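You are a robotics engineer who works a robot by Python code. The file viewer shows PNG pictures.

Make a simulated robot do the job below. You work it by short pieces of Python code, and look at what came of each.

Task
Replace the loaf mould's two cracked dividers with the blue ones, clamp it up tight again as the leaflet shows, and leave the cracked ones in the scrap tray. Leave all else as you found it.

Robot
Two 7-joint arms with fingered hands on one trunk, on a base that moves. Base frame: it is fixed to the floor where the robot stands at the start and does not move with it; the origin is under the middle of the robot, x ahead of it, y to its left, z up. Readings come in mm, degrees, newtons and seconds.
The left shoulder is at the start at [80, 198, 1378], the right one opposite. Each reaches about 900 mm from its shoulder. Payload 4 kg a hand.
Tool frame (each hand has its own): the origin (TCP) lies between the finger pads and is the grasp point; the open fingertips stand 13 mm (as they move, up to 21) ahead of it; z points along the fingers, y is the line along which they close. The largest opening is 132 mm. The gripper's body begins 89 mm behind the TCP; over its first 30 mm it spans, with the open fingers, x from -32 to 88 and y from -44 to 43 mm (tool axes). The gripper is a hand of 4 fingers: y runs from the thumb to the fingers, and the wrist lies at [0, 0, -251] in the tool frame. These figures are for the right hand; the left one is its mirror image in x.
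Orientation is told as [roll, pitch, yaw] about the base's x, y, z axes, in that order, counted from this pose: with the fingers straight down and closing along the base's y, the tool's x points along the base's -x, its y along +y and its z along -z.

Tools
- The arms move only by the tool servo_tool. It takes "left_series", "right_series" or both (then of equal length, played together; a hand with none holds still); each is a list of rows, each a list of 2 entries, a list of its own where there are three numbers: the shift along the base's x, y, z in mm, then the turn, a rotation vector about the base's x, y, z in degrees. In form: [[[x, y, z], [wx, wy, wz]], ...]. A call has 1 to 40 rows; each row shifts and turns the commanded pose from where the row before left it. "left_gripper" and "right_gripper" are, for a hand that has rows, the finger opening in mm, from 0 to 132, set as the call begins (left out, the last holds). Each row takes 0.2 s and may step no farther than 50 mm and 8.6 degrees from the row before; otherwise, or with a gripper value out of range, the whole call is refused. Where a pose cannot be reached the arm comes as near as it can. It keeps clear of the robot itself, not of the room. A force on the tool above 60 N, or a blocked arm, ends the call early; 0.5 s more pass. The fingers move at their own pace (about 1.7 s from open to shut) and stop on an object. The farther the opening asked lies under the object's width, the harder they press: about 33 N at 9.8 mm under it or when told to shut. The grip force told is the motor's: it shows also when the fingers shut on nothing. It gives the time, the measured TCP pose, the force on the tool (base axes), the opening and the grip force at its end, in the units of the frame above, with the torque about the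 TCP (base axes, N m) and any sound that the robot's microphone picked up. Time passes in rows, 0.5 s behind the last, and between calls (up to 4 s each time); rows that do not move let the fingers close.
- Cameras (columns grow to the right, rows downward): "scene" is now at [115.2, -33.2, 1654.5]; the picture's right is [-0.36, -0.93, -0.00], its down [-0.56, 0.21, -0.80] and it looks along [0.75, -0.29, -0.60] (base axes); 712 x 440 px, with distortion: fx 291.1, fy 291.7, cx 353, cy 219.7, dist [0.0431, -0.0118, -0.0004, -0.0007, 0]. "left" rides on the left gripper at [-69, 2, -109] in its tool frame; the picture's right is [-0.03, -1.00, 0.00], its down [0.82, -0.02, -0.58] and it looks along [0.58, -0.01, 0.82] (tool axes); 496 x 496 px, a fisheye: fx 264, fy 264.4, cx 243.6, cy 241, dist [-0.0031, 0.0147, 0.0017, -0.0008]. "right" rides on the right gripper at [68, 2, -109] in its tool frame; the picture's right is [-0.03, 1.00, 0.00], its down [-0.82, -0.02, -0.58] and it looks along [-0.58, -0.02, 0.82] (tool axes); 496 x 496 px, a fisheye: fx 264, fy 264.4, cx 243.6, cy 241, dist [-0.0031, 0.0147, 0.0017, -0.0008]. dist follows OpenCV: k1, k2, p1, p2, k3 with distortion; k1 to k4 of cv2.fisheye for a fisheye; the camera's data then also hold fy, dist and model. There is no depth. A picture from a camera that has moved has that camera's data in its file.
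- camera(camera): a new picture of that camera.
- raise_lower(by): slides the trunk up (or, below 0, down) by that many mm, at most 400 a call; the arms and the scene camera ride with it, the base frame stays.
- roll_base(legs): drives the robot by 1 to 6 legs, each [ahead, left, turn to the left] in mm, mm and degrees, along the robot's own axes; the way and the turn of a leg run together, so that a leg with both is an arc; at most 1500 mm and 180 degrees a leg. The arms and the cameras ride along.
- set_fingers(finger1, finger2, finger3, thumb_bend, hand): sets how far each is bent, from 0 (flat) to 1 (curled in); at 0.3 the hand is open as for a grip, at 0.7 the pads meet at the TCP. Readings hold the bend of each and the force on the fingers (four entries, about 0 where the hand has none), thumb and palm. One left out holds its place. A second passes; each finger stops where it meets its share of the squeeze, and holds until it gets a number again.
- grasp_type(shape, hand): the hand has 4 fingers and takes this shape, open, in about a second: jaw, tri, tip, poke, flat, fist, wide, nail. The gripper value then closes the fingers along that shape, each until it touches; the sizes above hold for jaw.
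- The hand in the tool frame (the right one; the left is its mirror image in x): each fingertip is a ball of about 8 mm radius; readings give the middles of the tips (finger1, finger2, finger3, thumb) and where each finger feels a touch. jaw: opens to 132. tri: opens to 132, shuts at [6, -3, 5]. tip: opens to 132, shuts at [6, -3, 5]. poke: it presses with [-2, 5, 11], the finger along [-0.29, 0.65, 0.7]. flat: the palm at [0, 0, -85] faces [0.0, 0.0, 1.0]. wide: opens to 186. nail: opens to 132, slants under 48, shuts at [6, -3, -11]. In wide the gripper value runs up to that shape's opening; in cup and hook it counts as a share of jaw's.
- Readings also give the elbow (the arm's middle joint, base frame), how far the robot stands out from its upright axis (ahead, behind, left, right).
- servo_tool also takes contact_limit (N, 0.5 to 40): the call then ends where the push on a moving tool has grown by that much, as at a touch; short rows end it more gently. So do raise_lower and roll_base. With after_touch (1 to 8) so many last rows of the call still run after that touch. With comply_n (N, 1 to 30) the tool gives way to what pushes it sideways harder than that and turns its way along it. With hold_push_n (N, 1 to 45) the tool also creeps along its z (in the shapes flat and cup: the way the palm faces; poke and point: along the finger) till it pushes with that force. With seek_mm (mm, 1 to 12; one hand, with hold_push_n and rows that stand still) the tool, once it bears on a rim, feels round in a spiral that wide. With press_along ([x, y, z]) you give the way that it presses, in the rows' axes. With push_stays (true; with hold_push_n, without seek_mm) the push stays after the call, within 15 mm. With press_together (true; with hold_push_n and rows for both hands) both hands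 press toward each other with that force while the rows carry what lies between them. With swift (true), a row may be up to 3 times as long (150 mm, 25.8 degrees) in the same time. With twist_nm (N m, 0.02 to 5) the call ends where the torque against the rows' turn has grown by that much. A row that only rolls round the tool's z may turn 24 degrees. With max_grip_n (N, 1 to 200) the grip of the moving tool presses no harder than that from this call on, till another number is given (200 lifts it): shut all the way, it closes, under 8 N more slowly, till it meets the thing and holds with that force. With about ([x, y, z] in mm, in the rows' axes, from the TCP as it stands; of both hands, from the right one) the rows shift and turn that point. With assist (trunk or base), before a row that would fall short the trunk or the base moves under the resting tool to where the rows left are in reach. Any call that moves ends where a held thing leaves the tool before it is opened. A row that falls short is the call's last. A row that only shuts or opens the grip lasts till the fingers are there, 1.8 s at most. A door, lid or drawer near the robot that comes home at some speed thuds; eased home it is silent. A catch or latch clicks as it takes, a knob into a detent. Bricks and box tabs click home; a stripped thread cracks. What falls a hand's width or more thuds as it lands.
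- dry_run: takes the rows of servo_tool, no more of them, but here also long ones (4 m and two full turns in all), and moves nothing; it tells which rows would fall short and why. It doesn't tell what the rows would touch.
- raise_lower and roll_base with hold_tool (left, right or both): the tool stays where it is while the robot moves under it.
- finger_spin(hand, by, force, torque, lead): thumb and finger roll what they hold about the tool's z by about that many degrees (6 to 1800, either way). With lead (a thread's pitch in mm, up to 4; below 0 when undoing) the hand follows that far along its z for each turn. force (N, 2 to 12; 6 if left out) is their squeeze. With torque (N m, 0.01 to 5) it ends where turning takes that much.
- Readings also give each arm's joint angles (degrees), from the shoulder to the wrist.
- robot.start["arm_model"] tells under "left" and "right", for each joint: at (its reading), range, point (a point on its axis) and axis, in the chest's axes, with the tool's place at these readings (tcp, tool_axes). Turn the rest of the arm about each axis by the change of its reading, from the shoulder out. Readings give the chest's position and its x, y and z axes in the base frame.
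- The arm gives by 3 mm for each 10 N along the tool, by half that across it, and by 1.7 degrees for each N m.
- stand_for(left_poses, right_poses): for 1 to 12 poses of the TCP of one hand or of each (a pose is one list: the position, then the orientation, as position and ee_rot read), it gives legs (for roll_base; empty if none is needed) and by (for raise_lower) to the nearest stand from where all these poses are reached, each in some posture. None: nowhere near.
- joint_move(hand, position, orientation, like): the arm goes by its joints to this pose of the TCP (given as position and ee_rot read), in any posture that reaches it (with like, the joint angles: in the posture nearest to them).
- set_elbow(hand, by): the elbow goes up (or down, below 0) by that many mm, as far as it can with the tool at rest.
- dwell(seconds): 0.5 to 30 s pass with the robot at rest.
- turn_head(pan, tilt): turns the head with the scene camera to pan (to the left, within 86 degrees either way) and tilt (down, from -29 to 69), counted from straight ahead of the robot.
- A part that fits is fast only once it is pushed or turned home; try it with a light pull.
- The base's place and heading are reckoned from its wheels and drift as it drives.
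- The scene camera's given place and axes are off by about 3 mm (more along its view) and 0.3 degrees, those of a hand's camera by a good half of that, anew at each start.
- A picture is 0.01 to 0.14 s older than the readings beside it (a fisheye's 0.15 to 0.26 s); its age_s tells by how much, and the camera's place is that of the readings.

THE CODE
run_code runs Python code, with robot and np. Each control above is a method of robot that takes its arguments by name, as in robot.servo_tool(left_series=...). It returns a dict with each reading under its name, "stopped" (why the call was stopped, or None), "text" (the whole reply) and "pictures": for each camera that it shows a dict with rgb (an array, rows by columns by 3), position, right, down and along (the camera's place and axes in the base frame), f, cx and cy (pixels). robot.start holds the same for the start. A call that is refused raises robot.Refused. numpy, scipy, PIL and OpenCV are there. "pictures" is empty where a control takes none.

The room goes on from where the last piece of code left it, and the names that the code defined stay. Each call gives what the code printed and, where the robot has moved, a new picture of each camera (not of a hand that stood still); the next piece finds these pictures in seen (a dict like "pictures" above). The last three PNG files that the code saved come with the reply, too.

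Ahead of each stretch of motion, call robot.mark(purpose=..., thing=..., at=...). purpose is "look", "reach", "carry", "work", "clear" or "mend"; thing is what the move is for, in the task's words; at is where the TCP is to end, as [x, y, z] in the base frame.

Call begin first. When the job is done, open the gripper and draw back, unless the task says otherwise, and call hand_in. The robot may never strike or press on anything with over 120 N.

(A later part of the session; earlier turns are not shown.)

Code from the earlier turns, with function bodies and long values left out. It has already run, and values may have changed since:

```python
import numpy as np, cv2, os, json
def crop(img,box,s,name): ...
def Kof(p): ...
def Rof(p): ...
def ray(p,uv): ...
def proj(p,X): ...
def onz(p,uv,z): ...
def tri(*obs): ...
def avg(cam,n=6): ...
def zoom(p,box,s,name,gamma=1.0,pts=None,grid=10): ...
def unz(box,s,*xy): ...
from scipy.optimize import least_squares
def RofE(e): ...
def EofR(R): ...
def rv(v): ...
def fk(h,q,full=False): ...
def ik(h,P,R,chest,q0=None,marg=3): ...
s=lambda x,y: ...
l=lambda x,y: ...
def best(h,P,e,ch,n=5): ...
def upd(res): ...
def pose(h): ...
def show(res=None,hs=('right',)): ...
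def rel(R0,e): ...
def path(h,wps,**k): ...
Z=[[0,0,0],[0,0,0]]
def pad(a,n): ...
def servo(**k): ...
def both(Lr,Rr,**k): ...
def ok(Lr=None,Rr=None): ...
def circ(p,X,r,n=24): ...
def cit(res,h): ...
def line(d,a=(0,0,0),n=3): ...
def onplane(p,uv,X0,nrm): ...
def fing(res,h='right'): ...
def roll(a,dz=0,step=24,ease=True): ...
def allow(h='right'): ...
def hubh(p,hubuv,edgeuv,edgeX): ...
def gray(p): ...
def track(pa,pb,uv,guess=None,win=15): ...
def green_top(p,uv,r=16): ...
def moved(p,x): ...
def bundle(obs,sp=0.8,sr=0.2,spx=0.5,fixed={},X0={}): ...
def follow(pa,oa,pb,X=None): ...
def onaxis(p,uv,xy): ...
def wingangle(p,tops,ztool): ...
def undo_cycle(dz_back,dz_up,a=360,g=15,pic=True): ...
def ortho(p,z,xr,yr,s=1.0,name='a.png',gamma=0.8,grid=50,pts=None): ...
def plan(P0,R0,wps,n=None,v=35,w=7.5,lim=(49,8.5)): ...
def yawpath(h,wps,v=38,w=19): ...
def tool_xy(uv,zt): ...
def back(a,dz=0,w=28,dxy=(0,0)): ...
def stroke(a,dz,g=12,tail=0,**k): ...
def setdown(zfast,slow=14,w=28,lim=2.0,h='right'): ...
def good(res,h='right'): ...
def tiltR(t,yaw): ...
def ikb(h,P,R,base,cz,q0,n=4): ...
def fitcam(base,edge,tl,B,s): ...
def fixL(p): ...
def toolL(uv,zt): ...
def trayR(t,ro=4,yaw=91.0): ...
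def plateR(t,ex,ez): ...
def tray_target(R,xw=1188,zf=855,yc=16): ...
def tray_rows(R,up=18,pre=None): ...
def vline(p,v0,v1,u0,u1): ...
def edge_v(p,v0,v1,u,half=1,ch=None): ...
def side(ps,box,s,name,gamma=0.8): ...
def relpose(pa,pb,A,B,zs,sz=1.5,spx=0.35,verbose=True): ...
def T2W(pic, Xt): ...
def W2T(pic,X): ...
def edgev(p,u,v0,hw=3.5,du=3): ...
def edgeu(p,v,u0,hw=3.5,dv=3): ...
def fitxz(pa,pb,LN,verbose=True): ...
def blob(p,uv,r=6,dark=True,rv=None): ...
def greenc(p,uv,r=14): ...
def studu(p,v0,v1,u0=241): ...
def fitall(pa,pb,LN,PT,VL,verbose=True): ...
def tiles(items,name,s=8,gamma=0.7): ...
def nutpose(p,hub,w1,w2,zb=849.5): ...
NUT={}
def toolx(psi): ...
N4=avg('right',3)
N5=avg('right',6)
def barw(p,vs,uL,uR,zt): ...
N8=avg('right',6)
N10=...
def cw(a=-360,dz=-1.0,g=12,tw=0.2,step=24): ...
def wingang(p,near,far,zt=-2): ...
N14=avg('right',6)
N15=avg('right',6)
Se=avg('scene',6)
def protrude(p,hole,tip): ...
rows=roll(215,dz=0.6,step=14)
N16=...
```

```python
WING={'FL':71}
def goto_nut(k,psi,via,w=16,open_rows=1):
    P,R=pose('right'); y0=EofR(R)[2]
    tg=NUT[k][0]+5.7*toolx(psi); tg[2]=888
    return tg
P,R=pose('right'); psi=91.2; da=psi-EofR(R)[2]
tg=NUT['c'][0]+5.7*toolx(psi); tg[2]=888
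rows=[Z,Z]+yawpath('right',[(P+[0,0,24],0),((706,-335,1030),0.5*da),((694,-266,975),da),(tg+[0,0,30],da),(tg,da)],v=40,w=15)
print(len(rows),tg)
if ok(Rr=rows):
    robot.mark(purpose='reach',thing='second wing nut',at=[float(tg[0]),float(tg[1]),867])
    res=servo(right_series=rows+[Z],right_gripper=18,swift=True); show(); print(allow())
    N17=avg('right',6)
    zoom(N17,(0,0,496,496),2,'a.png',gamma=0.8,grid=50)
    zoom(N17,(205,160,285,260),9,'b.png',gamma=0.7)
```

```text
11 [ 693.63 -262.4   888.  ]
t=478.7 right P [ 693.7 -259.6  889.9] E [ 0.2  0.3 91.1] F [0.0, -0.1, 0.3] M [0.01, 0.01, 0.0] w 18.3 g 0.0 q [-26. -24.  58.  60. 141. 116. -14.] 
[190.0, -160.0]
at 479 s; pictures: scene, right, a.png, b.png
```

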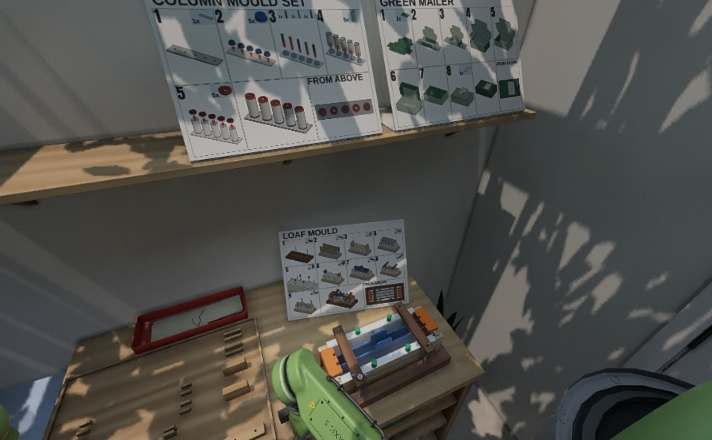

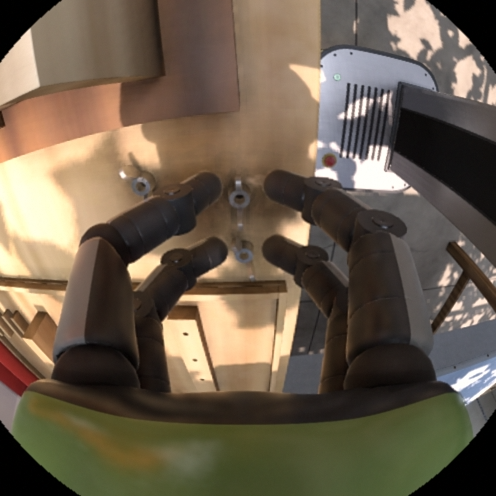

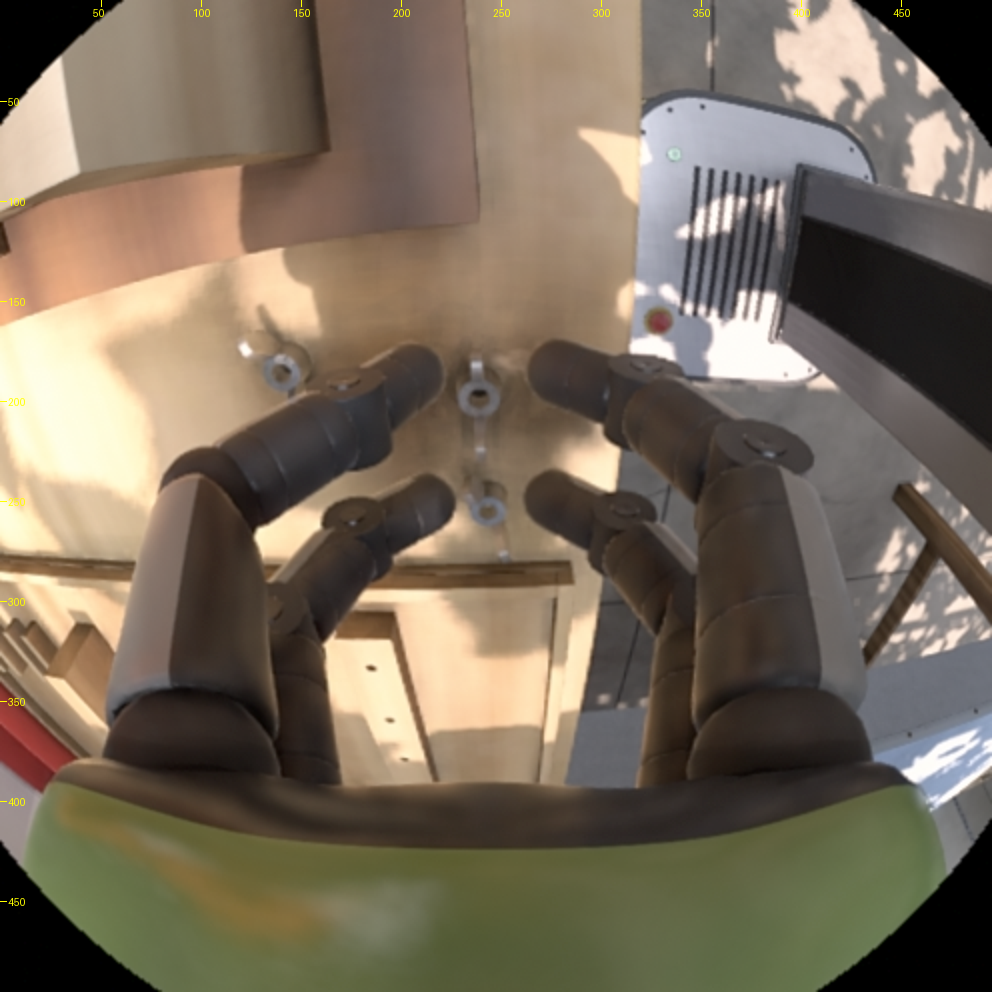

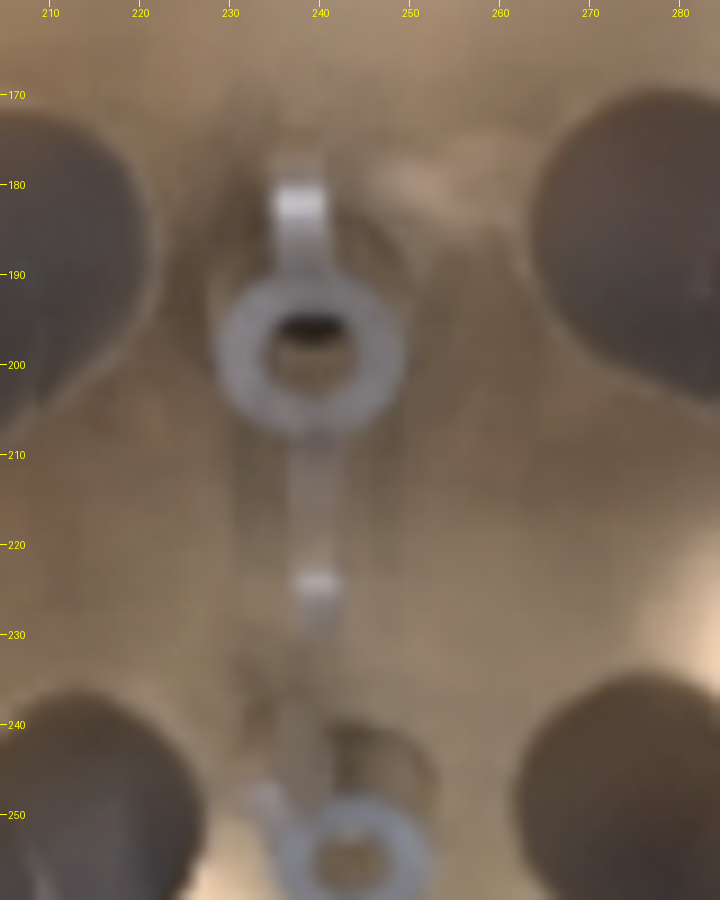

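```python
for zt in (28,29,30,31,32):
    h=tool_xy((238.8,198.7),zt); a=tool_xy((140.3,186),zt); dd=tool_xy((243.3,255.5),zt)
    print(zt,h[:2],'ac',np.linalg.norm(h-a).round(1),'cd',np.linalg.norm(h-dd).round(1),'dia',np.linalg.norm(tool_xy((228.2,198.7),zt)-tool_xy((249.5,198.7),zt)).round(2))
print('ref dia',np.linalg.norm(tool_xy((227.8,206.6),28)-tool_xy((249.2,206.6),28)), wingang(N17,(237.7,182),(239.6,224.3),20))
```

```text
28 [ 1.59 -2.22] ac 58.8 cd 41.6 dia 12.27
29 [ 1.1  -2.25] ac 59.3 cd 41.9 dia 12.36
30 [ 0.61 -2.29] ac 59.7 cd 42.2 dia 12.45
31 [ 0.12 -2.32] ac 60.1 cd 42.5 dia 12.54
32 [-0.37 -2.35] ac 60.5 cd 42.8 dia 12.63
ref dia 12.535483208890266 (np.float64(0.25294541220582095), array([ 2.26, -2.14, 20.  ]))
at 479 s; pictures: none, as the robot has not moved
```

```python
def pick(hub_t):
    P,R=pose('right')
    d=R@(np.array(hub_t)-np.array([-5.9,0.3,7.5]))
    res=servo(right_series=line(d,(0,0,0),4),contact_limit=3); show()
    pa=avg('right',3)
    return res,pa
res,N18=pick((-0.1,-2.3,31.5))
tiles([(N4,(205,170,285,280)),(N18,(205,170,285,280))],'a.png',9,0.6)
```

```text
t=480.3 right P [ 695.3 -265.2  865.4] E [ 0.  0. 91.] F [0.8, 0.6, -0.4] M [0.0, -0.01, 0.02] w 18.3 g 0.0 q [-25. -22.  54.  59. 144. 111. -12.]
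at 480 s; pictures: scene, right, a.png
```

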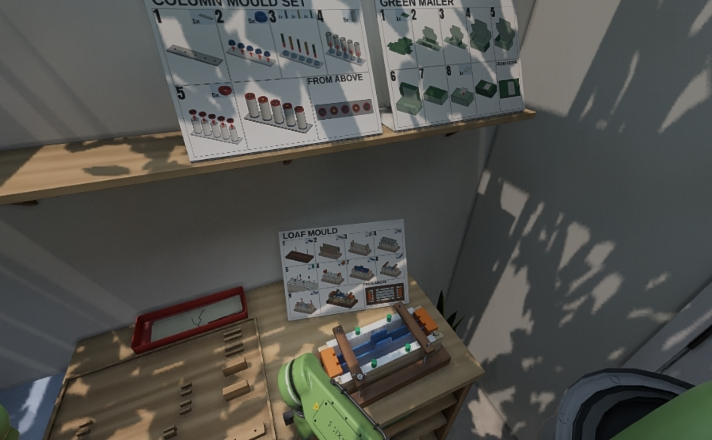

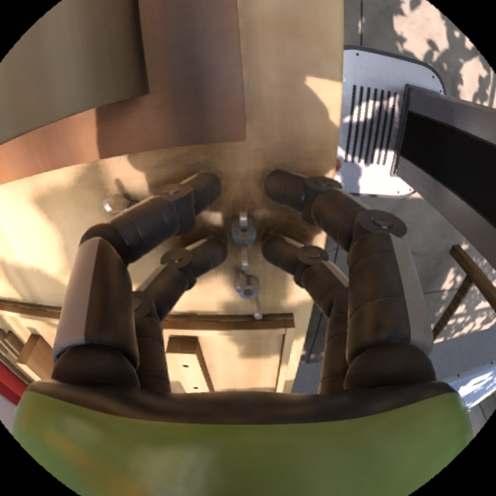

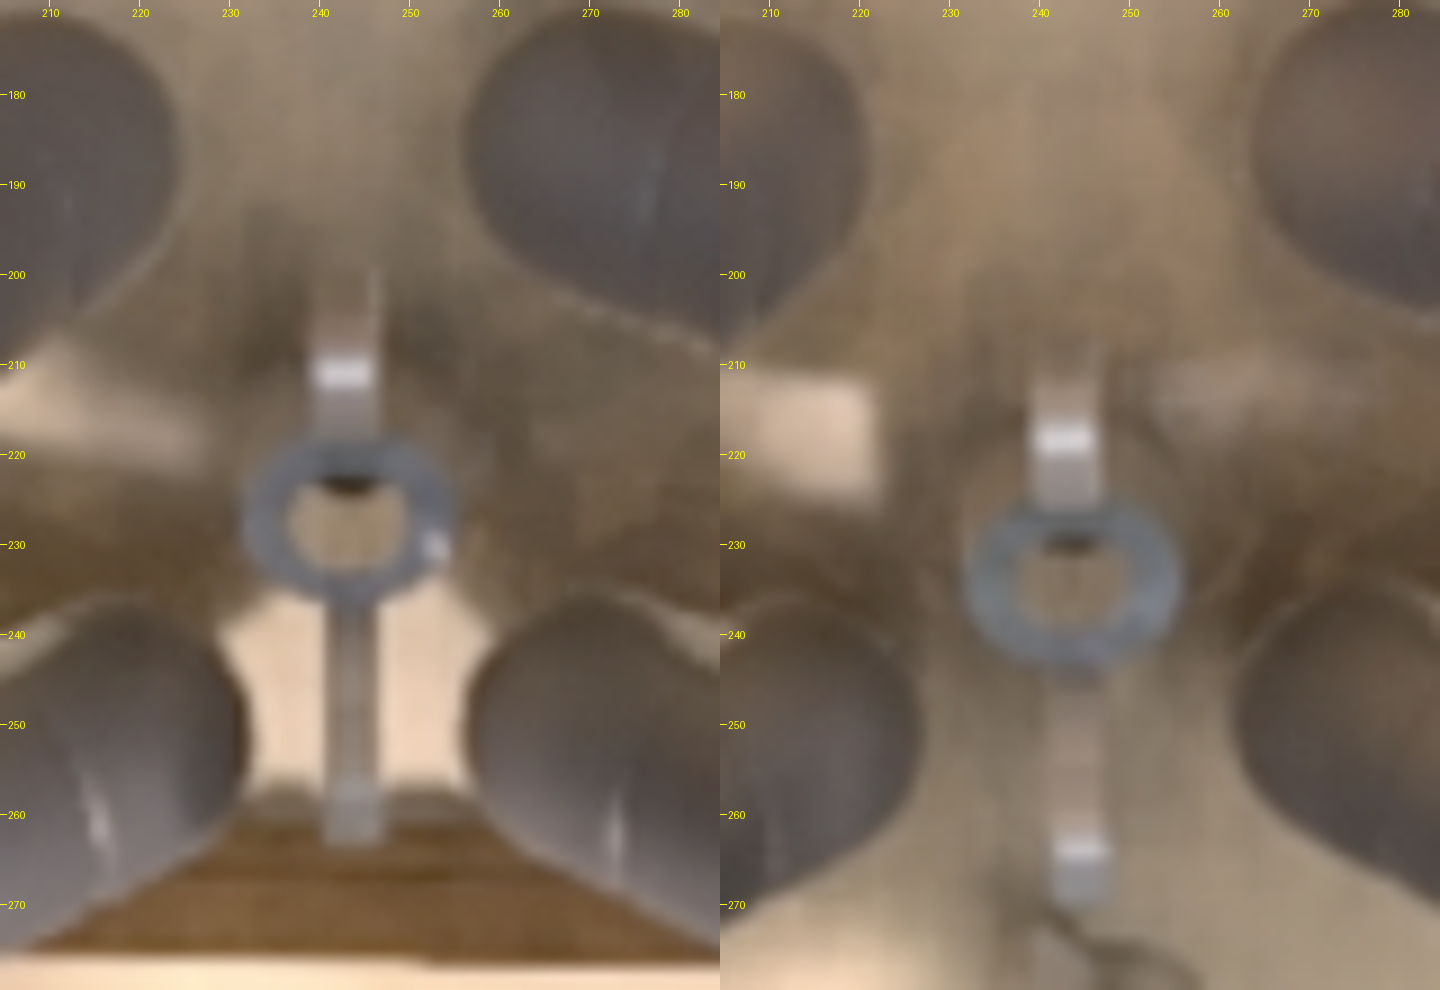

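```python
print(tool_xy((243.7,234.3),6.2), np.linalg.norm(tool_xy((231.4,234.3),6.2)-tool_xy((256,234.3),6.2)))
P,R=pose('right'); d=R@np.array([-2.3,0,-1.0])
res=servo(right_series=[[d.tolist(),[0,0,0]]]); show()
res=servo(right_series=[Z,Z],right_gripper=0,max_grip_n=15); show(); fing(res)
N19=avg('right',6)
tiles([(N5,(205,170,285,280)),(N19,(205,170,285,280))],'a.png',9,0.6)
```

```text
[-8.53  0.33  6.2 ] 12.933059279153069
t=480.7 right P [ 695.3 -264.4  865.8] E [ 0.  0. 91.] F [0.1, -0.2, 0.9] M [0.01, -0.01, -0.01] w 18.3 g 0.0 q [-26. -22.  54.  59. 144. 112. -12.] 
t=482.2 right P [ 695.4 -264.5  865.6] E [ 0.  0. 91.] F [0.5, -0.2, -0.4] M [-0.01, -0.01, 0.0] w 0.2 g 14.9 q [-26. -22.  54.  59. 144. 112. -12.] 
 tips [[17.8, 5.3, 4.2], [-17.6, 5.4, 3.6], [-18.1, -7.4, 4.6], [19.8, -4.8, 4.4]] ff [0.0, 13.6, 13.8, 0.0, 0.1, 0.0] touch [None, [-18.3, 0.4, 3.5], [-17.9, -3.2, 3.5], None]
at 482 s; pictures: scene, right, a.png
```

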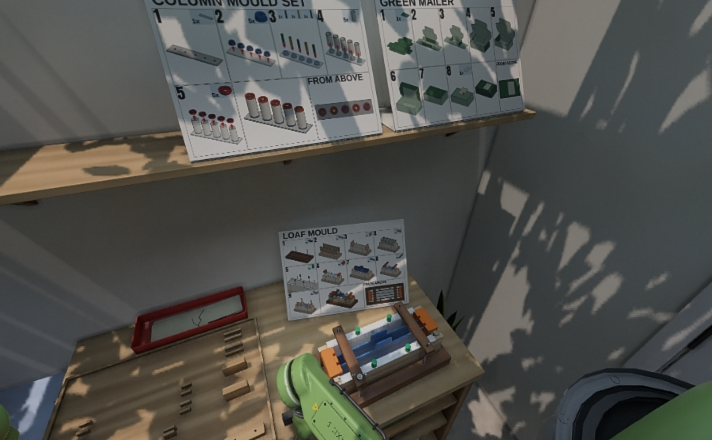

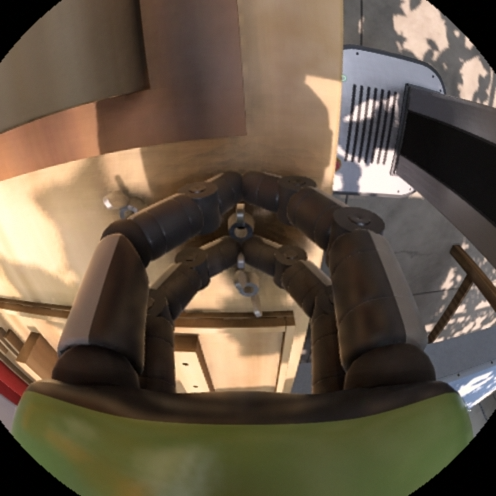

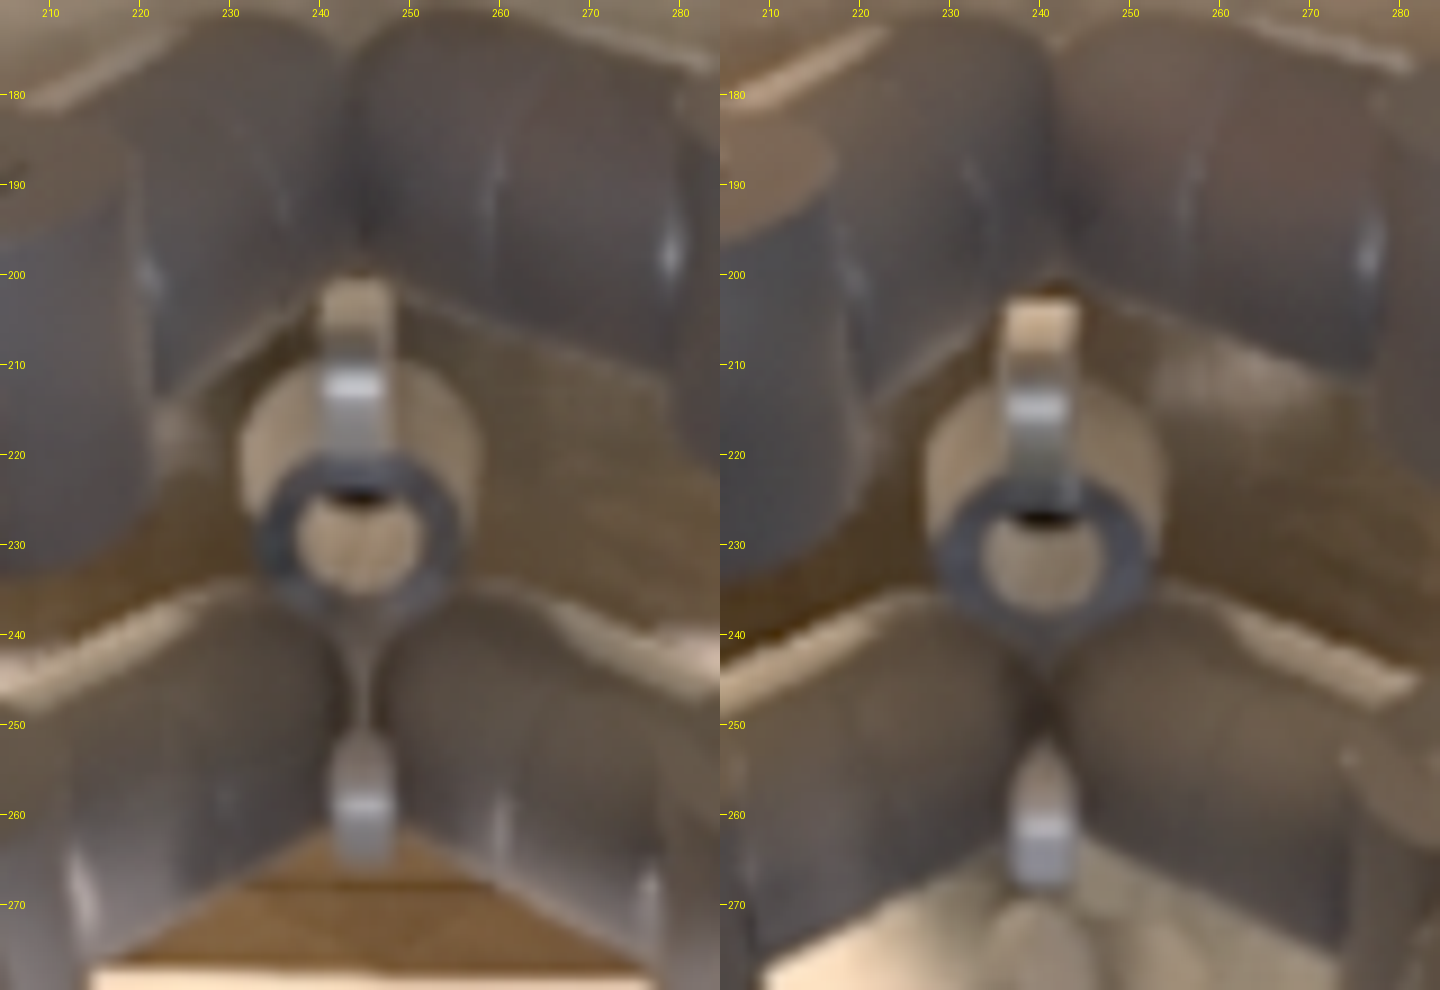

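```python
def hover_for(stud,hub_t,psi,side=11.5):
    R=RofE([0,0,psi]); tg=np.array(stud)-R@np.array([hub_t[0],hub_t[1]+side,0]); tg[2]=1012; return tg
hub_t=tool_xy((240.3,231.3),6.8); print(hub_t)
ST_BL=np.array([854.2,-388.7,990])
P,R=pose('right'); psi=183.5; da=psi-EofR(R)[2]
tg=hover_for(ST_BL,hub_t,psi)
rows=yawpath('right',[(P+[0,0,60],0),((720,-262,985),0.2*da),((790,-305,1030),0.65*da),(tg+[-10,14,12],da),(tg,da)],v=40,w=15)
print(len(rows),tg)
if ok(Rr=rows):
    robot.mark(purpose='carry',thing='second wing nut',at=[float(tg[0]),float(tg[1]-11),1001])
    res=servo(right_series=rows+[Z,Z],swift=True); show(); fing(res); print(allow())
    N20=avg('right',6)
    zoom(N20,(0,0,496,496),2,'a.png',gamma=0.8,grid=50)
    zoom(N20,(220,195,285,250),16,'b.png',gamma=0.5,grid=5)
```

```text
[-7.   -1.41  6.8 ]
11 [ 860.57 -378.2  1012.  ]
t=485.0 right P [ 861.1 -377.9 1011.7] E [  -0.1   -0.1 -176.1] F [0.3, -0.8, 0.2] M [-0.01, 0.0, -0.02] w 0.2 g 15.0 q [  -5.    5.   71.   22.  138.  122. -131.] 
 tips [[17.8, 5.3, 4.2], [-17.6, 5.4, 3.6], [-18.1, -7.4, 4.6], [19.8, -4.8, 4.4]] ff [0.0, 13.4, 13.4, 0.0, 0.0, 0.0] touch [None, [-16.9, 0.6, 4.4], [-17.9, -3.0, 3.5], None]
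[330.0, -40.0]
at 485 s; pictures: scene, right, a.png, b.png
```

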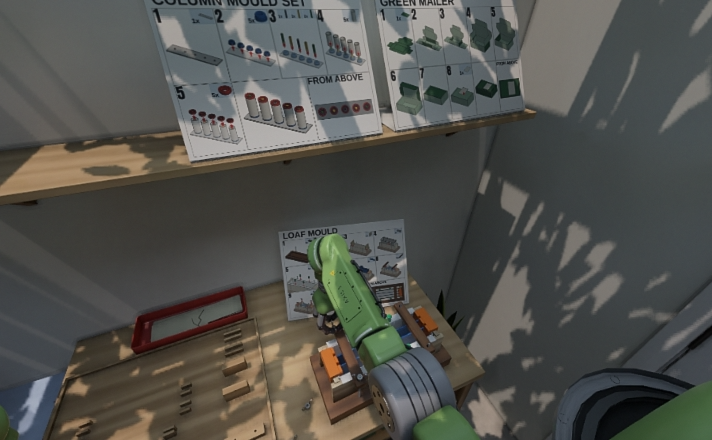

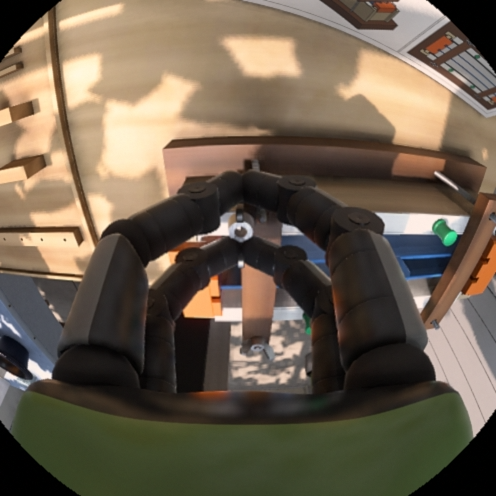

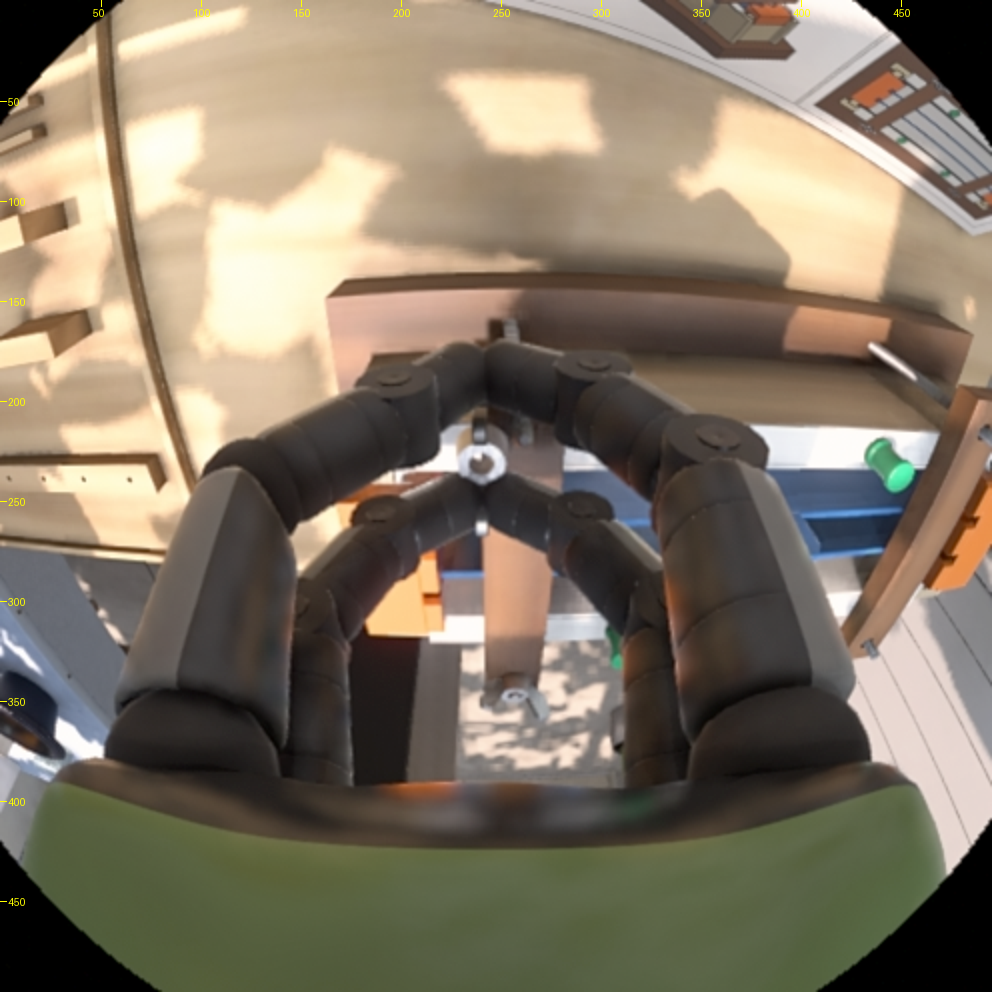

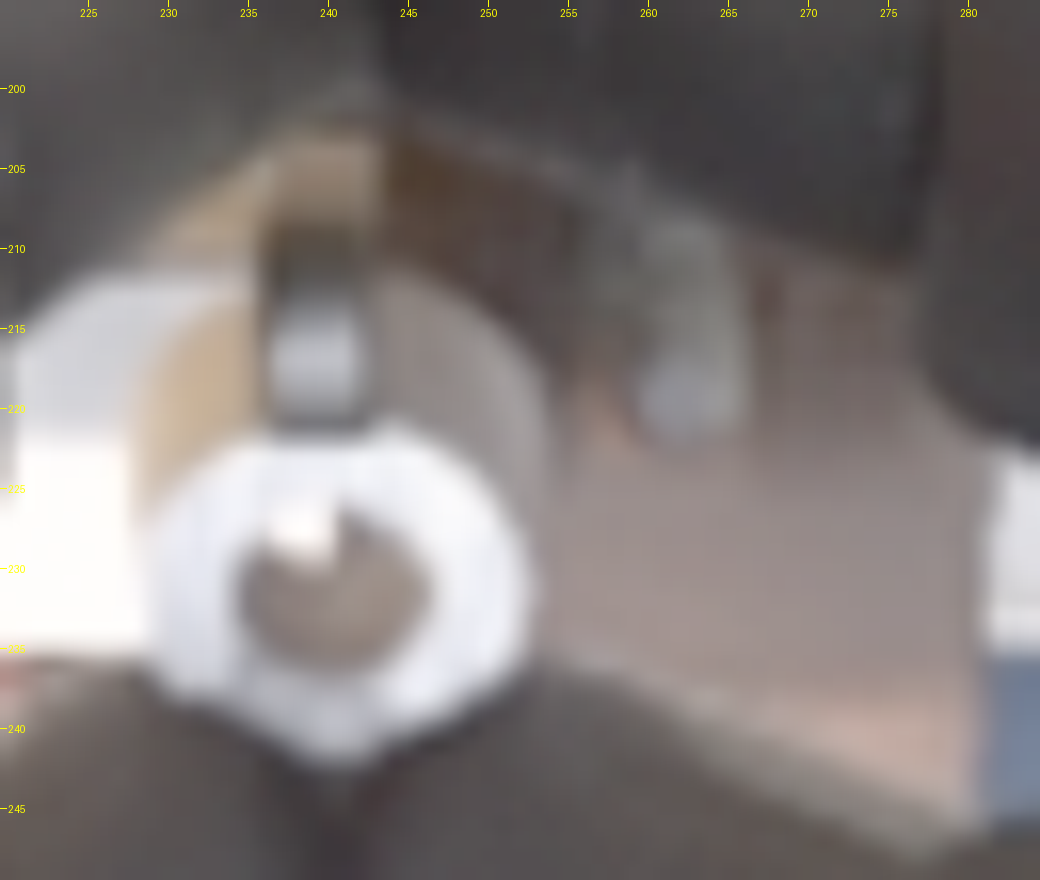

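```python
B0=barw(N20,[275,290,300,315,330],[241,241.5,241.5,242,242],[277,275,274,272.5,271],31.3)
for o in B0: print(o)
stud=tool_xy((261.2,219.2),22.0)
bot=tool_xy((240.6,211),16.1)-[7.5,0,0]; print(stud,bot,tool_xy((240.3,231.3),6.8))
W0=[tool_xy((u,edgev(N20,u,v,3,2)[0]),43.7) for u,v in ((285,235.7),(290,235.5),(222,236))]; print(W0)
P,R=pose('right')
d=R@np.array([stud[0]+7.2,stud[1]+1.3,3.5]); print(d)
res=servo(right_series=line(d,(0,0,0),3)+[Z,Z],contact_limit=1.5); show()
N21=avg('right',6)
tiles([(N20,(205,150,295,330)),(N21,(205,150,295,330))],'b.png',7,0.6)
```

```text
(np.float64(241.1), np.float64(274.5), array([-60.5,  -2.9]), array([-61.3,  21.3]), np.float64(24.23))
(np.float64(241.6), np.float64(275.3), array([-76.1,  -3. ]), array([-77. ,  22.7]), np.float64(25.74))
(np.float64(241.7), np.float64(274.3), array([-87.5,  -3.3]), array([-88.5,  22.5]), np.float64(25.83))
(np.float64(241.8), np.float64(272.7), array([-106.6,   -3.8]), array([-107.7,   22.3]), np.float64(26.1))
(np.float64(241.9), np.float64(270.4), array([-128.5,   -4.4]), array([-129.7,   21.4]), np.float64(25.78))
[-8.92 10.42 22.  ] [-7.5  -1.12 16.1 ] [-7.   -1.41  6.8 ]
[array([-34.93,  28.71,  43.7 ]), array([-34.81,  32.28,  43.7 ]), array([-33.96, -15.5 ,  43.7 ])]
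[ -0.92 -11.8   -3.52]
t=486.2 right P [ 859.6 -389.2 1009. ] E [   0.     0.  -176.2] F [0.5, -0.3, -0.2] M [0.0, -0.01, -0.02] w 0.2 g 14.8 q [  -4.    4.   72.   22.  138.  122. -132.]
at 486 s; pictures: scene, right, b.png
```

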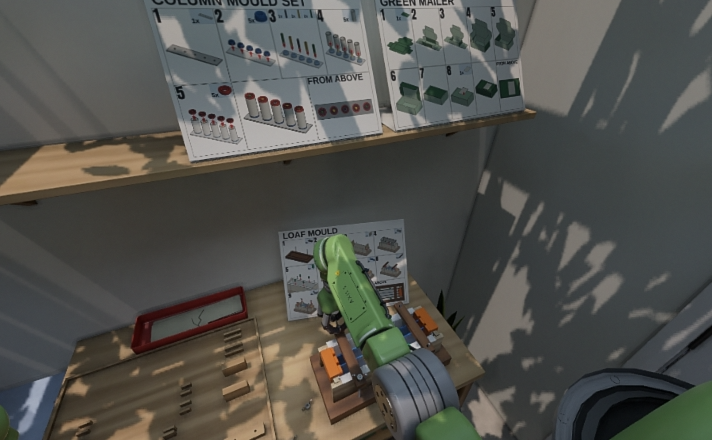

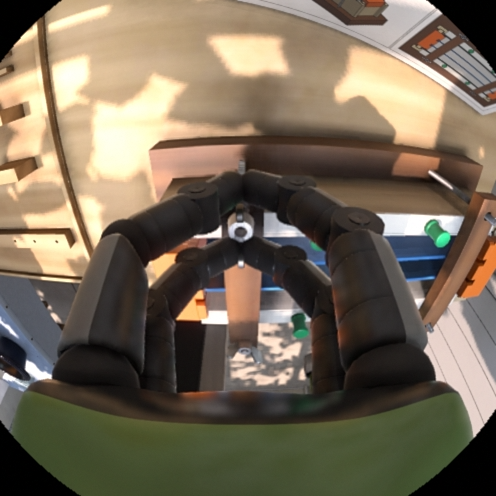

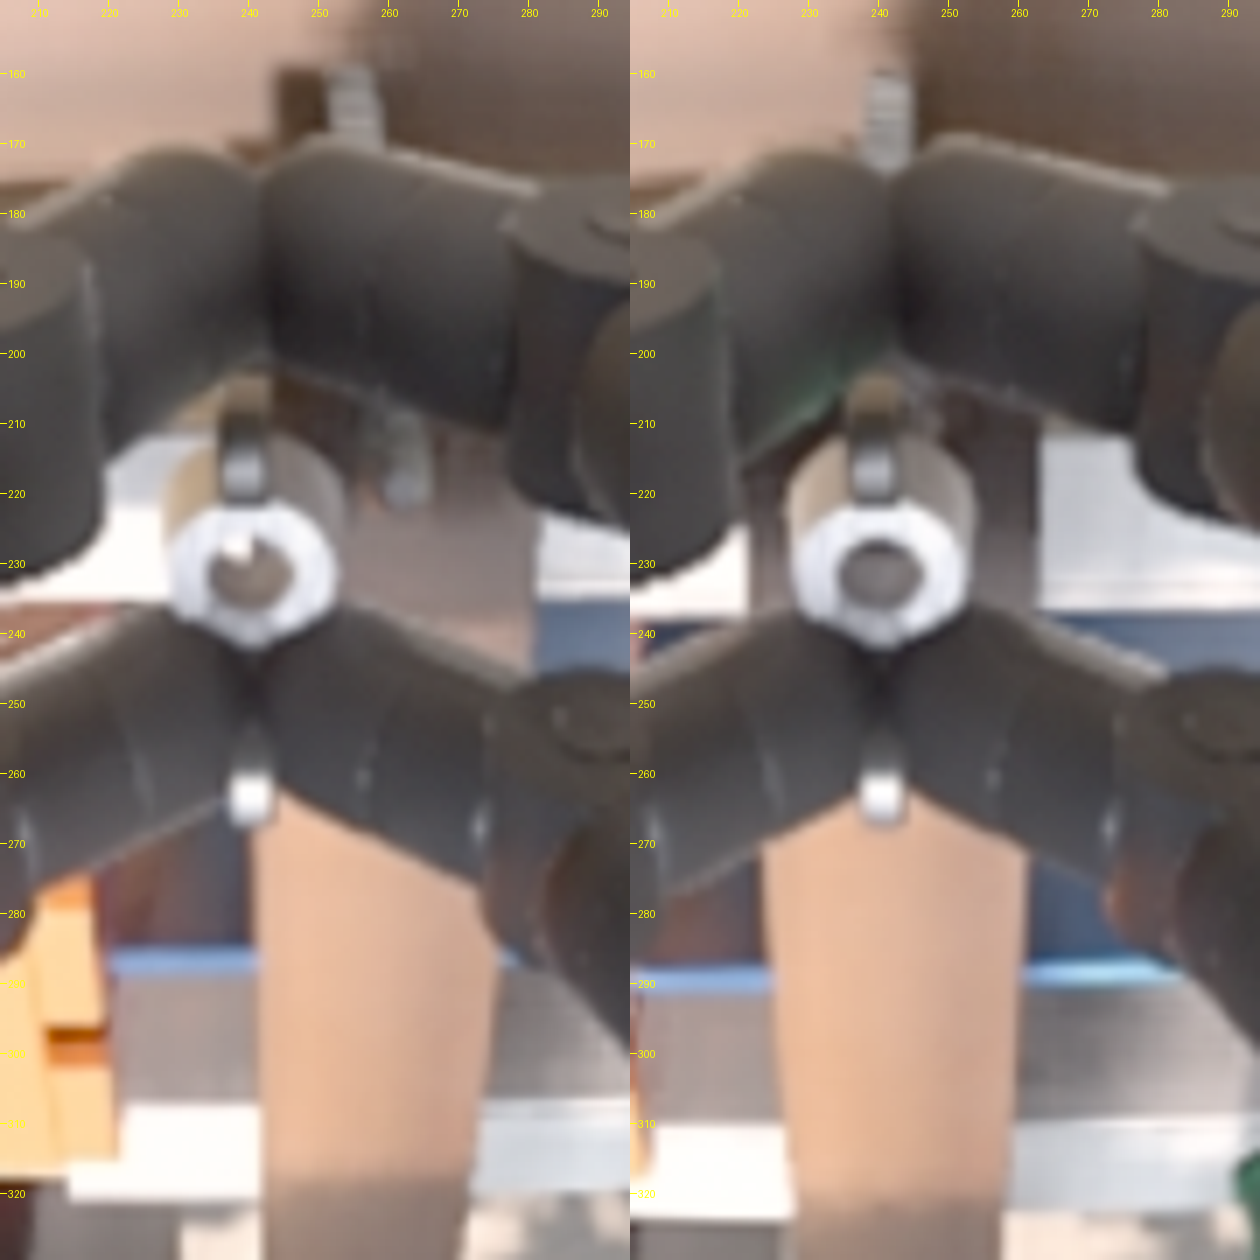

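```python
def shift(pa,pb,H,V,za):
    """H: (z_world,(ua,va),(ub,vb)) edges running across the picture; V: the same for edges running down it. za: TCP z at pa. Returns the hand's shift in tool axes."""
    EH=[(z,(a[0],edgev(pa,a[0],a[1],3,2)[0]),(b[0],edgev(pb,b[0],b[1],3,2)[0])) for z,a,b in H]
    EV=[(z,(edgeu(pa,a[1],a[0],3,2)[0],a[1]),(edgeu(pb,b[1],b[0],3,2)[0],b[1])) for z,a,b in V]
    def f(x):
        out=[]
        for z,a,b in EH:
            A=tool_xy(a,za-z); B=tool_xy(b,za-z-x[2])+x; h=za-z+109; d2=(A[0]-68)**2+h*h
            out.append((B[0]-A[0])*264*h/d2)
        for z,a,b in EV:
            A=tool_xy(a,za-z); B=tool_xy(b,za-z-x[2])+x; h=za-z+109; d=np.hypot(A[0]-68,h)
            out.append((B[1]-A[1])*264/d)
        return np.array(out)
    s=least_squares(f,np.zeros(3),loss='soft_l1',f_scale=0.5); print('shift',s.x,'res',s.fun.round(1)); return s.x
H=[(849.5,(200,137),(187,137.5)),(849.5,(300,136),(288,136.5)),(968,(285,235.7),(268,236.5)),(968,(223,236),(210,237)),(968,(232,307.5),(216,310)),(968,(282,306.5),(268,309)),(968,(228,321),(214,323.5)),(968,(282,320),(268,322.5))]
V=[(980.4,(281,228),(263,228)),(980.4,(241.6,293),(225,295)),(980.4,(275,293),(260.3,295)),(980.4,(241.8,314),(227,316)),(980.4,(272.7,314),(258.7,316))]
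s=shift(N20,N21,H,V,1012)
print('stud now',stud-s,'bore',(-7.3,-1.2))
```

```text
shift [-1.27 12.06  4.23] res [-0.2  0.   0.5 -0.3 -0.1  0.2  0.  -0.2 -0.1 -0.2  0.1  0.   0.3]
stud now [-7.65 -1.64 17.77] bore (-7.3, -1.2)
at 486 s; pictures: none, as the robot has not moved
```

```python
P,R=pose('right'); c=R@np.array([-0.3,-0.4,0])
rows=[[[c[0],c[1],-1.0],[0,0,0]]]+[[[0,0,-1.0],[0,0,0]]]*11
res=servo(right_series=rows,contact_limit=1.5); show(); fing(res)
N22=avg('right',6)
tiles([(N8,(205,170,295,280)),(N22,(205,170,295,280))],'b.png',9,0.8)
```

```text
t=488.7 right P [ 859.2 -389.8 1000.5] E [   0.     0.  -176.2] F [-0.8, 0.4, -1.0] M [0.0, -0.02, -0.02] w 0.2 g 14.6 q [  -4.    4.   70.   23.  139.  120. -131.] STOP:stopped in row 10 (right hand): the force on the tool changed by as much as was asked; the commanded pose now lies on the row's line, as far along as the tool got
 tips [[17.8, 5.3, 4.2], [-17.6, 5.4, 3.6], [-18.1, -7.4, 4.6], [19.8, -4.8, 4.4]] ff [0.0, 13.1, 13.7, 0.1, 0.0, 0.0] touch [None, [-18.0, -0.2, 4.3], [-18.6, -3.1, 3.8], None]
at 489 s; pictures: scene, right, b.png
```

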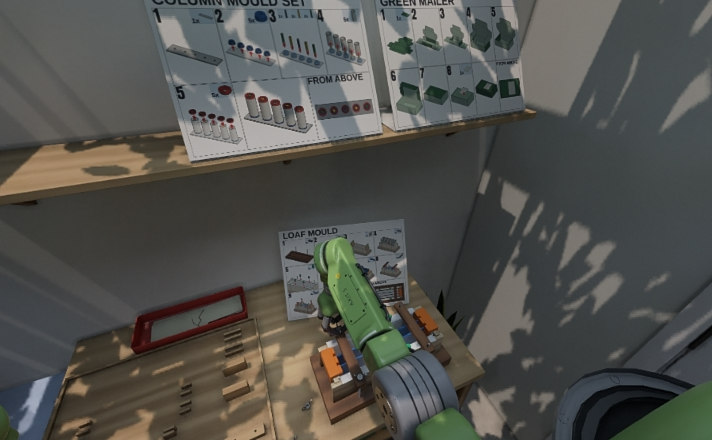

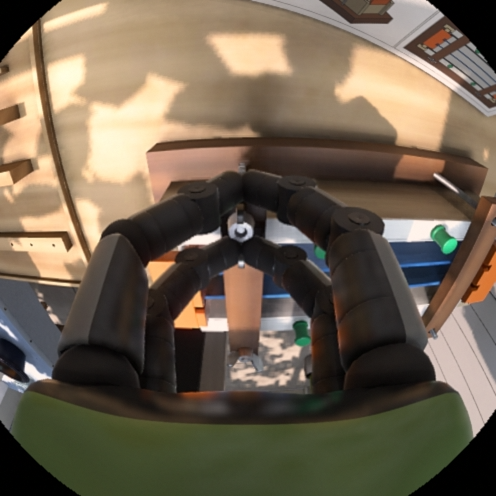

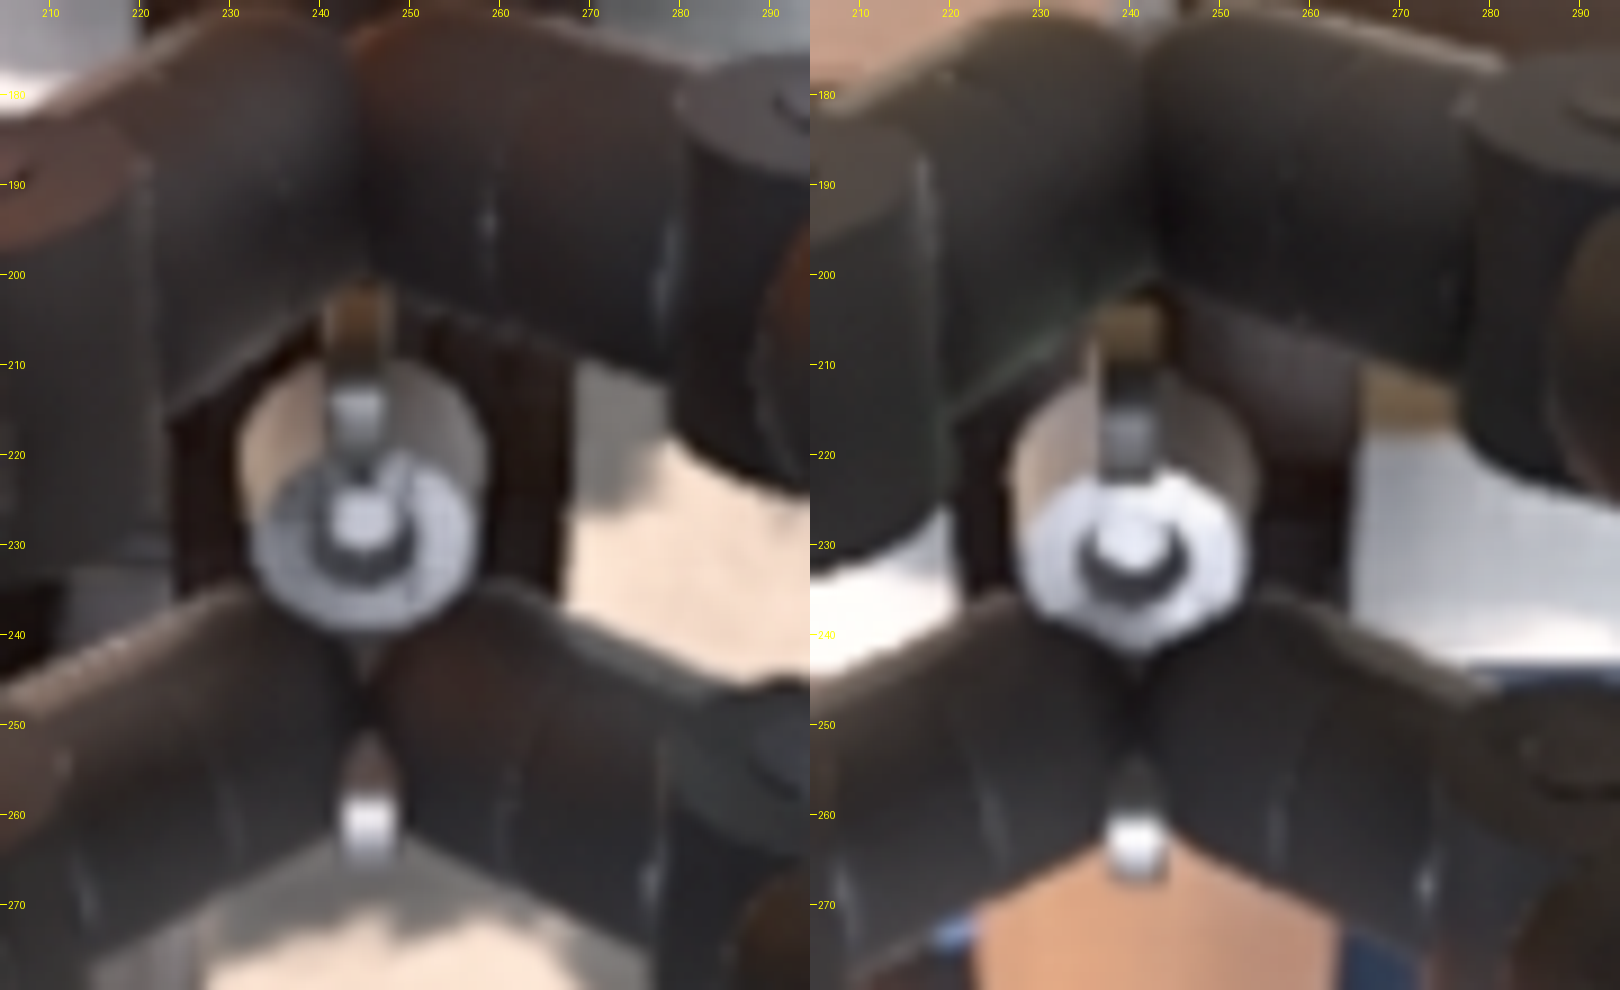

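```python
def start_nut(hub_t,a=-148,ret=182,up=3.2):
    P,R=pose('right'); ab=(R@np.array([hub_t[0],hub_t[1],0])).tolist()
    res=servo(right_series=roll(a,dz=0,step=8.3),about=ab,hold_push_n=1.5,twist_nm=0.2); show(); fing(res)
    if res['stopped']: return res,None
    P,R=pose('right'); F=np.array(res['right_ft_force'])
    d=R@np.array([hub_t[0],hub_t[1],-up])+0.15*F*[1,1,0]
    rows=[Z,[(d*0.5).tolist(),[0,0,0]],[(d*0.5).tolist(),[0,0,0]]]+roll(ret)
    if not ok(Rr=rows): return res,None
    res=servo(right_series=rows+[Z],right_gripper=28); show(); print(allow())
    return res,avg('right',6)
robot.mark(purpose='work',thing='second wing nut',at=[853,-389,999])
res,N23=start_nut((-7.2,-1.3))
if N23: tiles([(N10,(205,170,295,280)),(N23,(205,170,295,280))],'b.png',9,0.7)
```

```text
t=492.8 right P [ 843.7 -391.1  999.2] E [ 0.2  0.1 35.8] F [-2.8, 1.3, 0.6] M [0.03, -0.02, 0.02] w 0.2 g 15.1 q [ -3.   5.  52.  50. 129. 136.   6.] 
 tips [[17.8, 5.3, 4.2], [-19.0, 5.3, 5.3], [-18.1, -7.4, 4.6], [19.8, -4.8, 4.4]] ff [0.0, 15.6, 12.9, 0.0, 0.1, 0.0] touch [None, [-19.1, 0.4, 4.7], [-17.4, -2.9, 3.5], None]
t=496.3 right P [ 850.5 -388.7 1001.3] E [  -0.2   -0.1 -142.1] F [-0.3, 0.0, 0.6] M [-0.01, -0.02, 0.02] w 27.0 g 0.1 q [  -4.    2.   73.   22.  139.  120. -165.] 
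[360.0, -10.0]
at 496 s; pictures: scene, right, b.png
```

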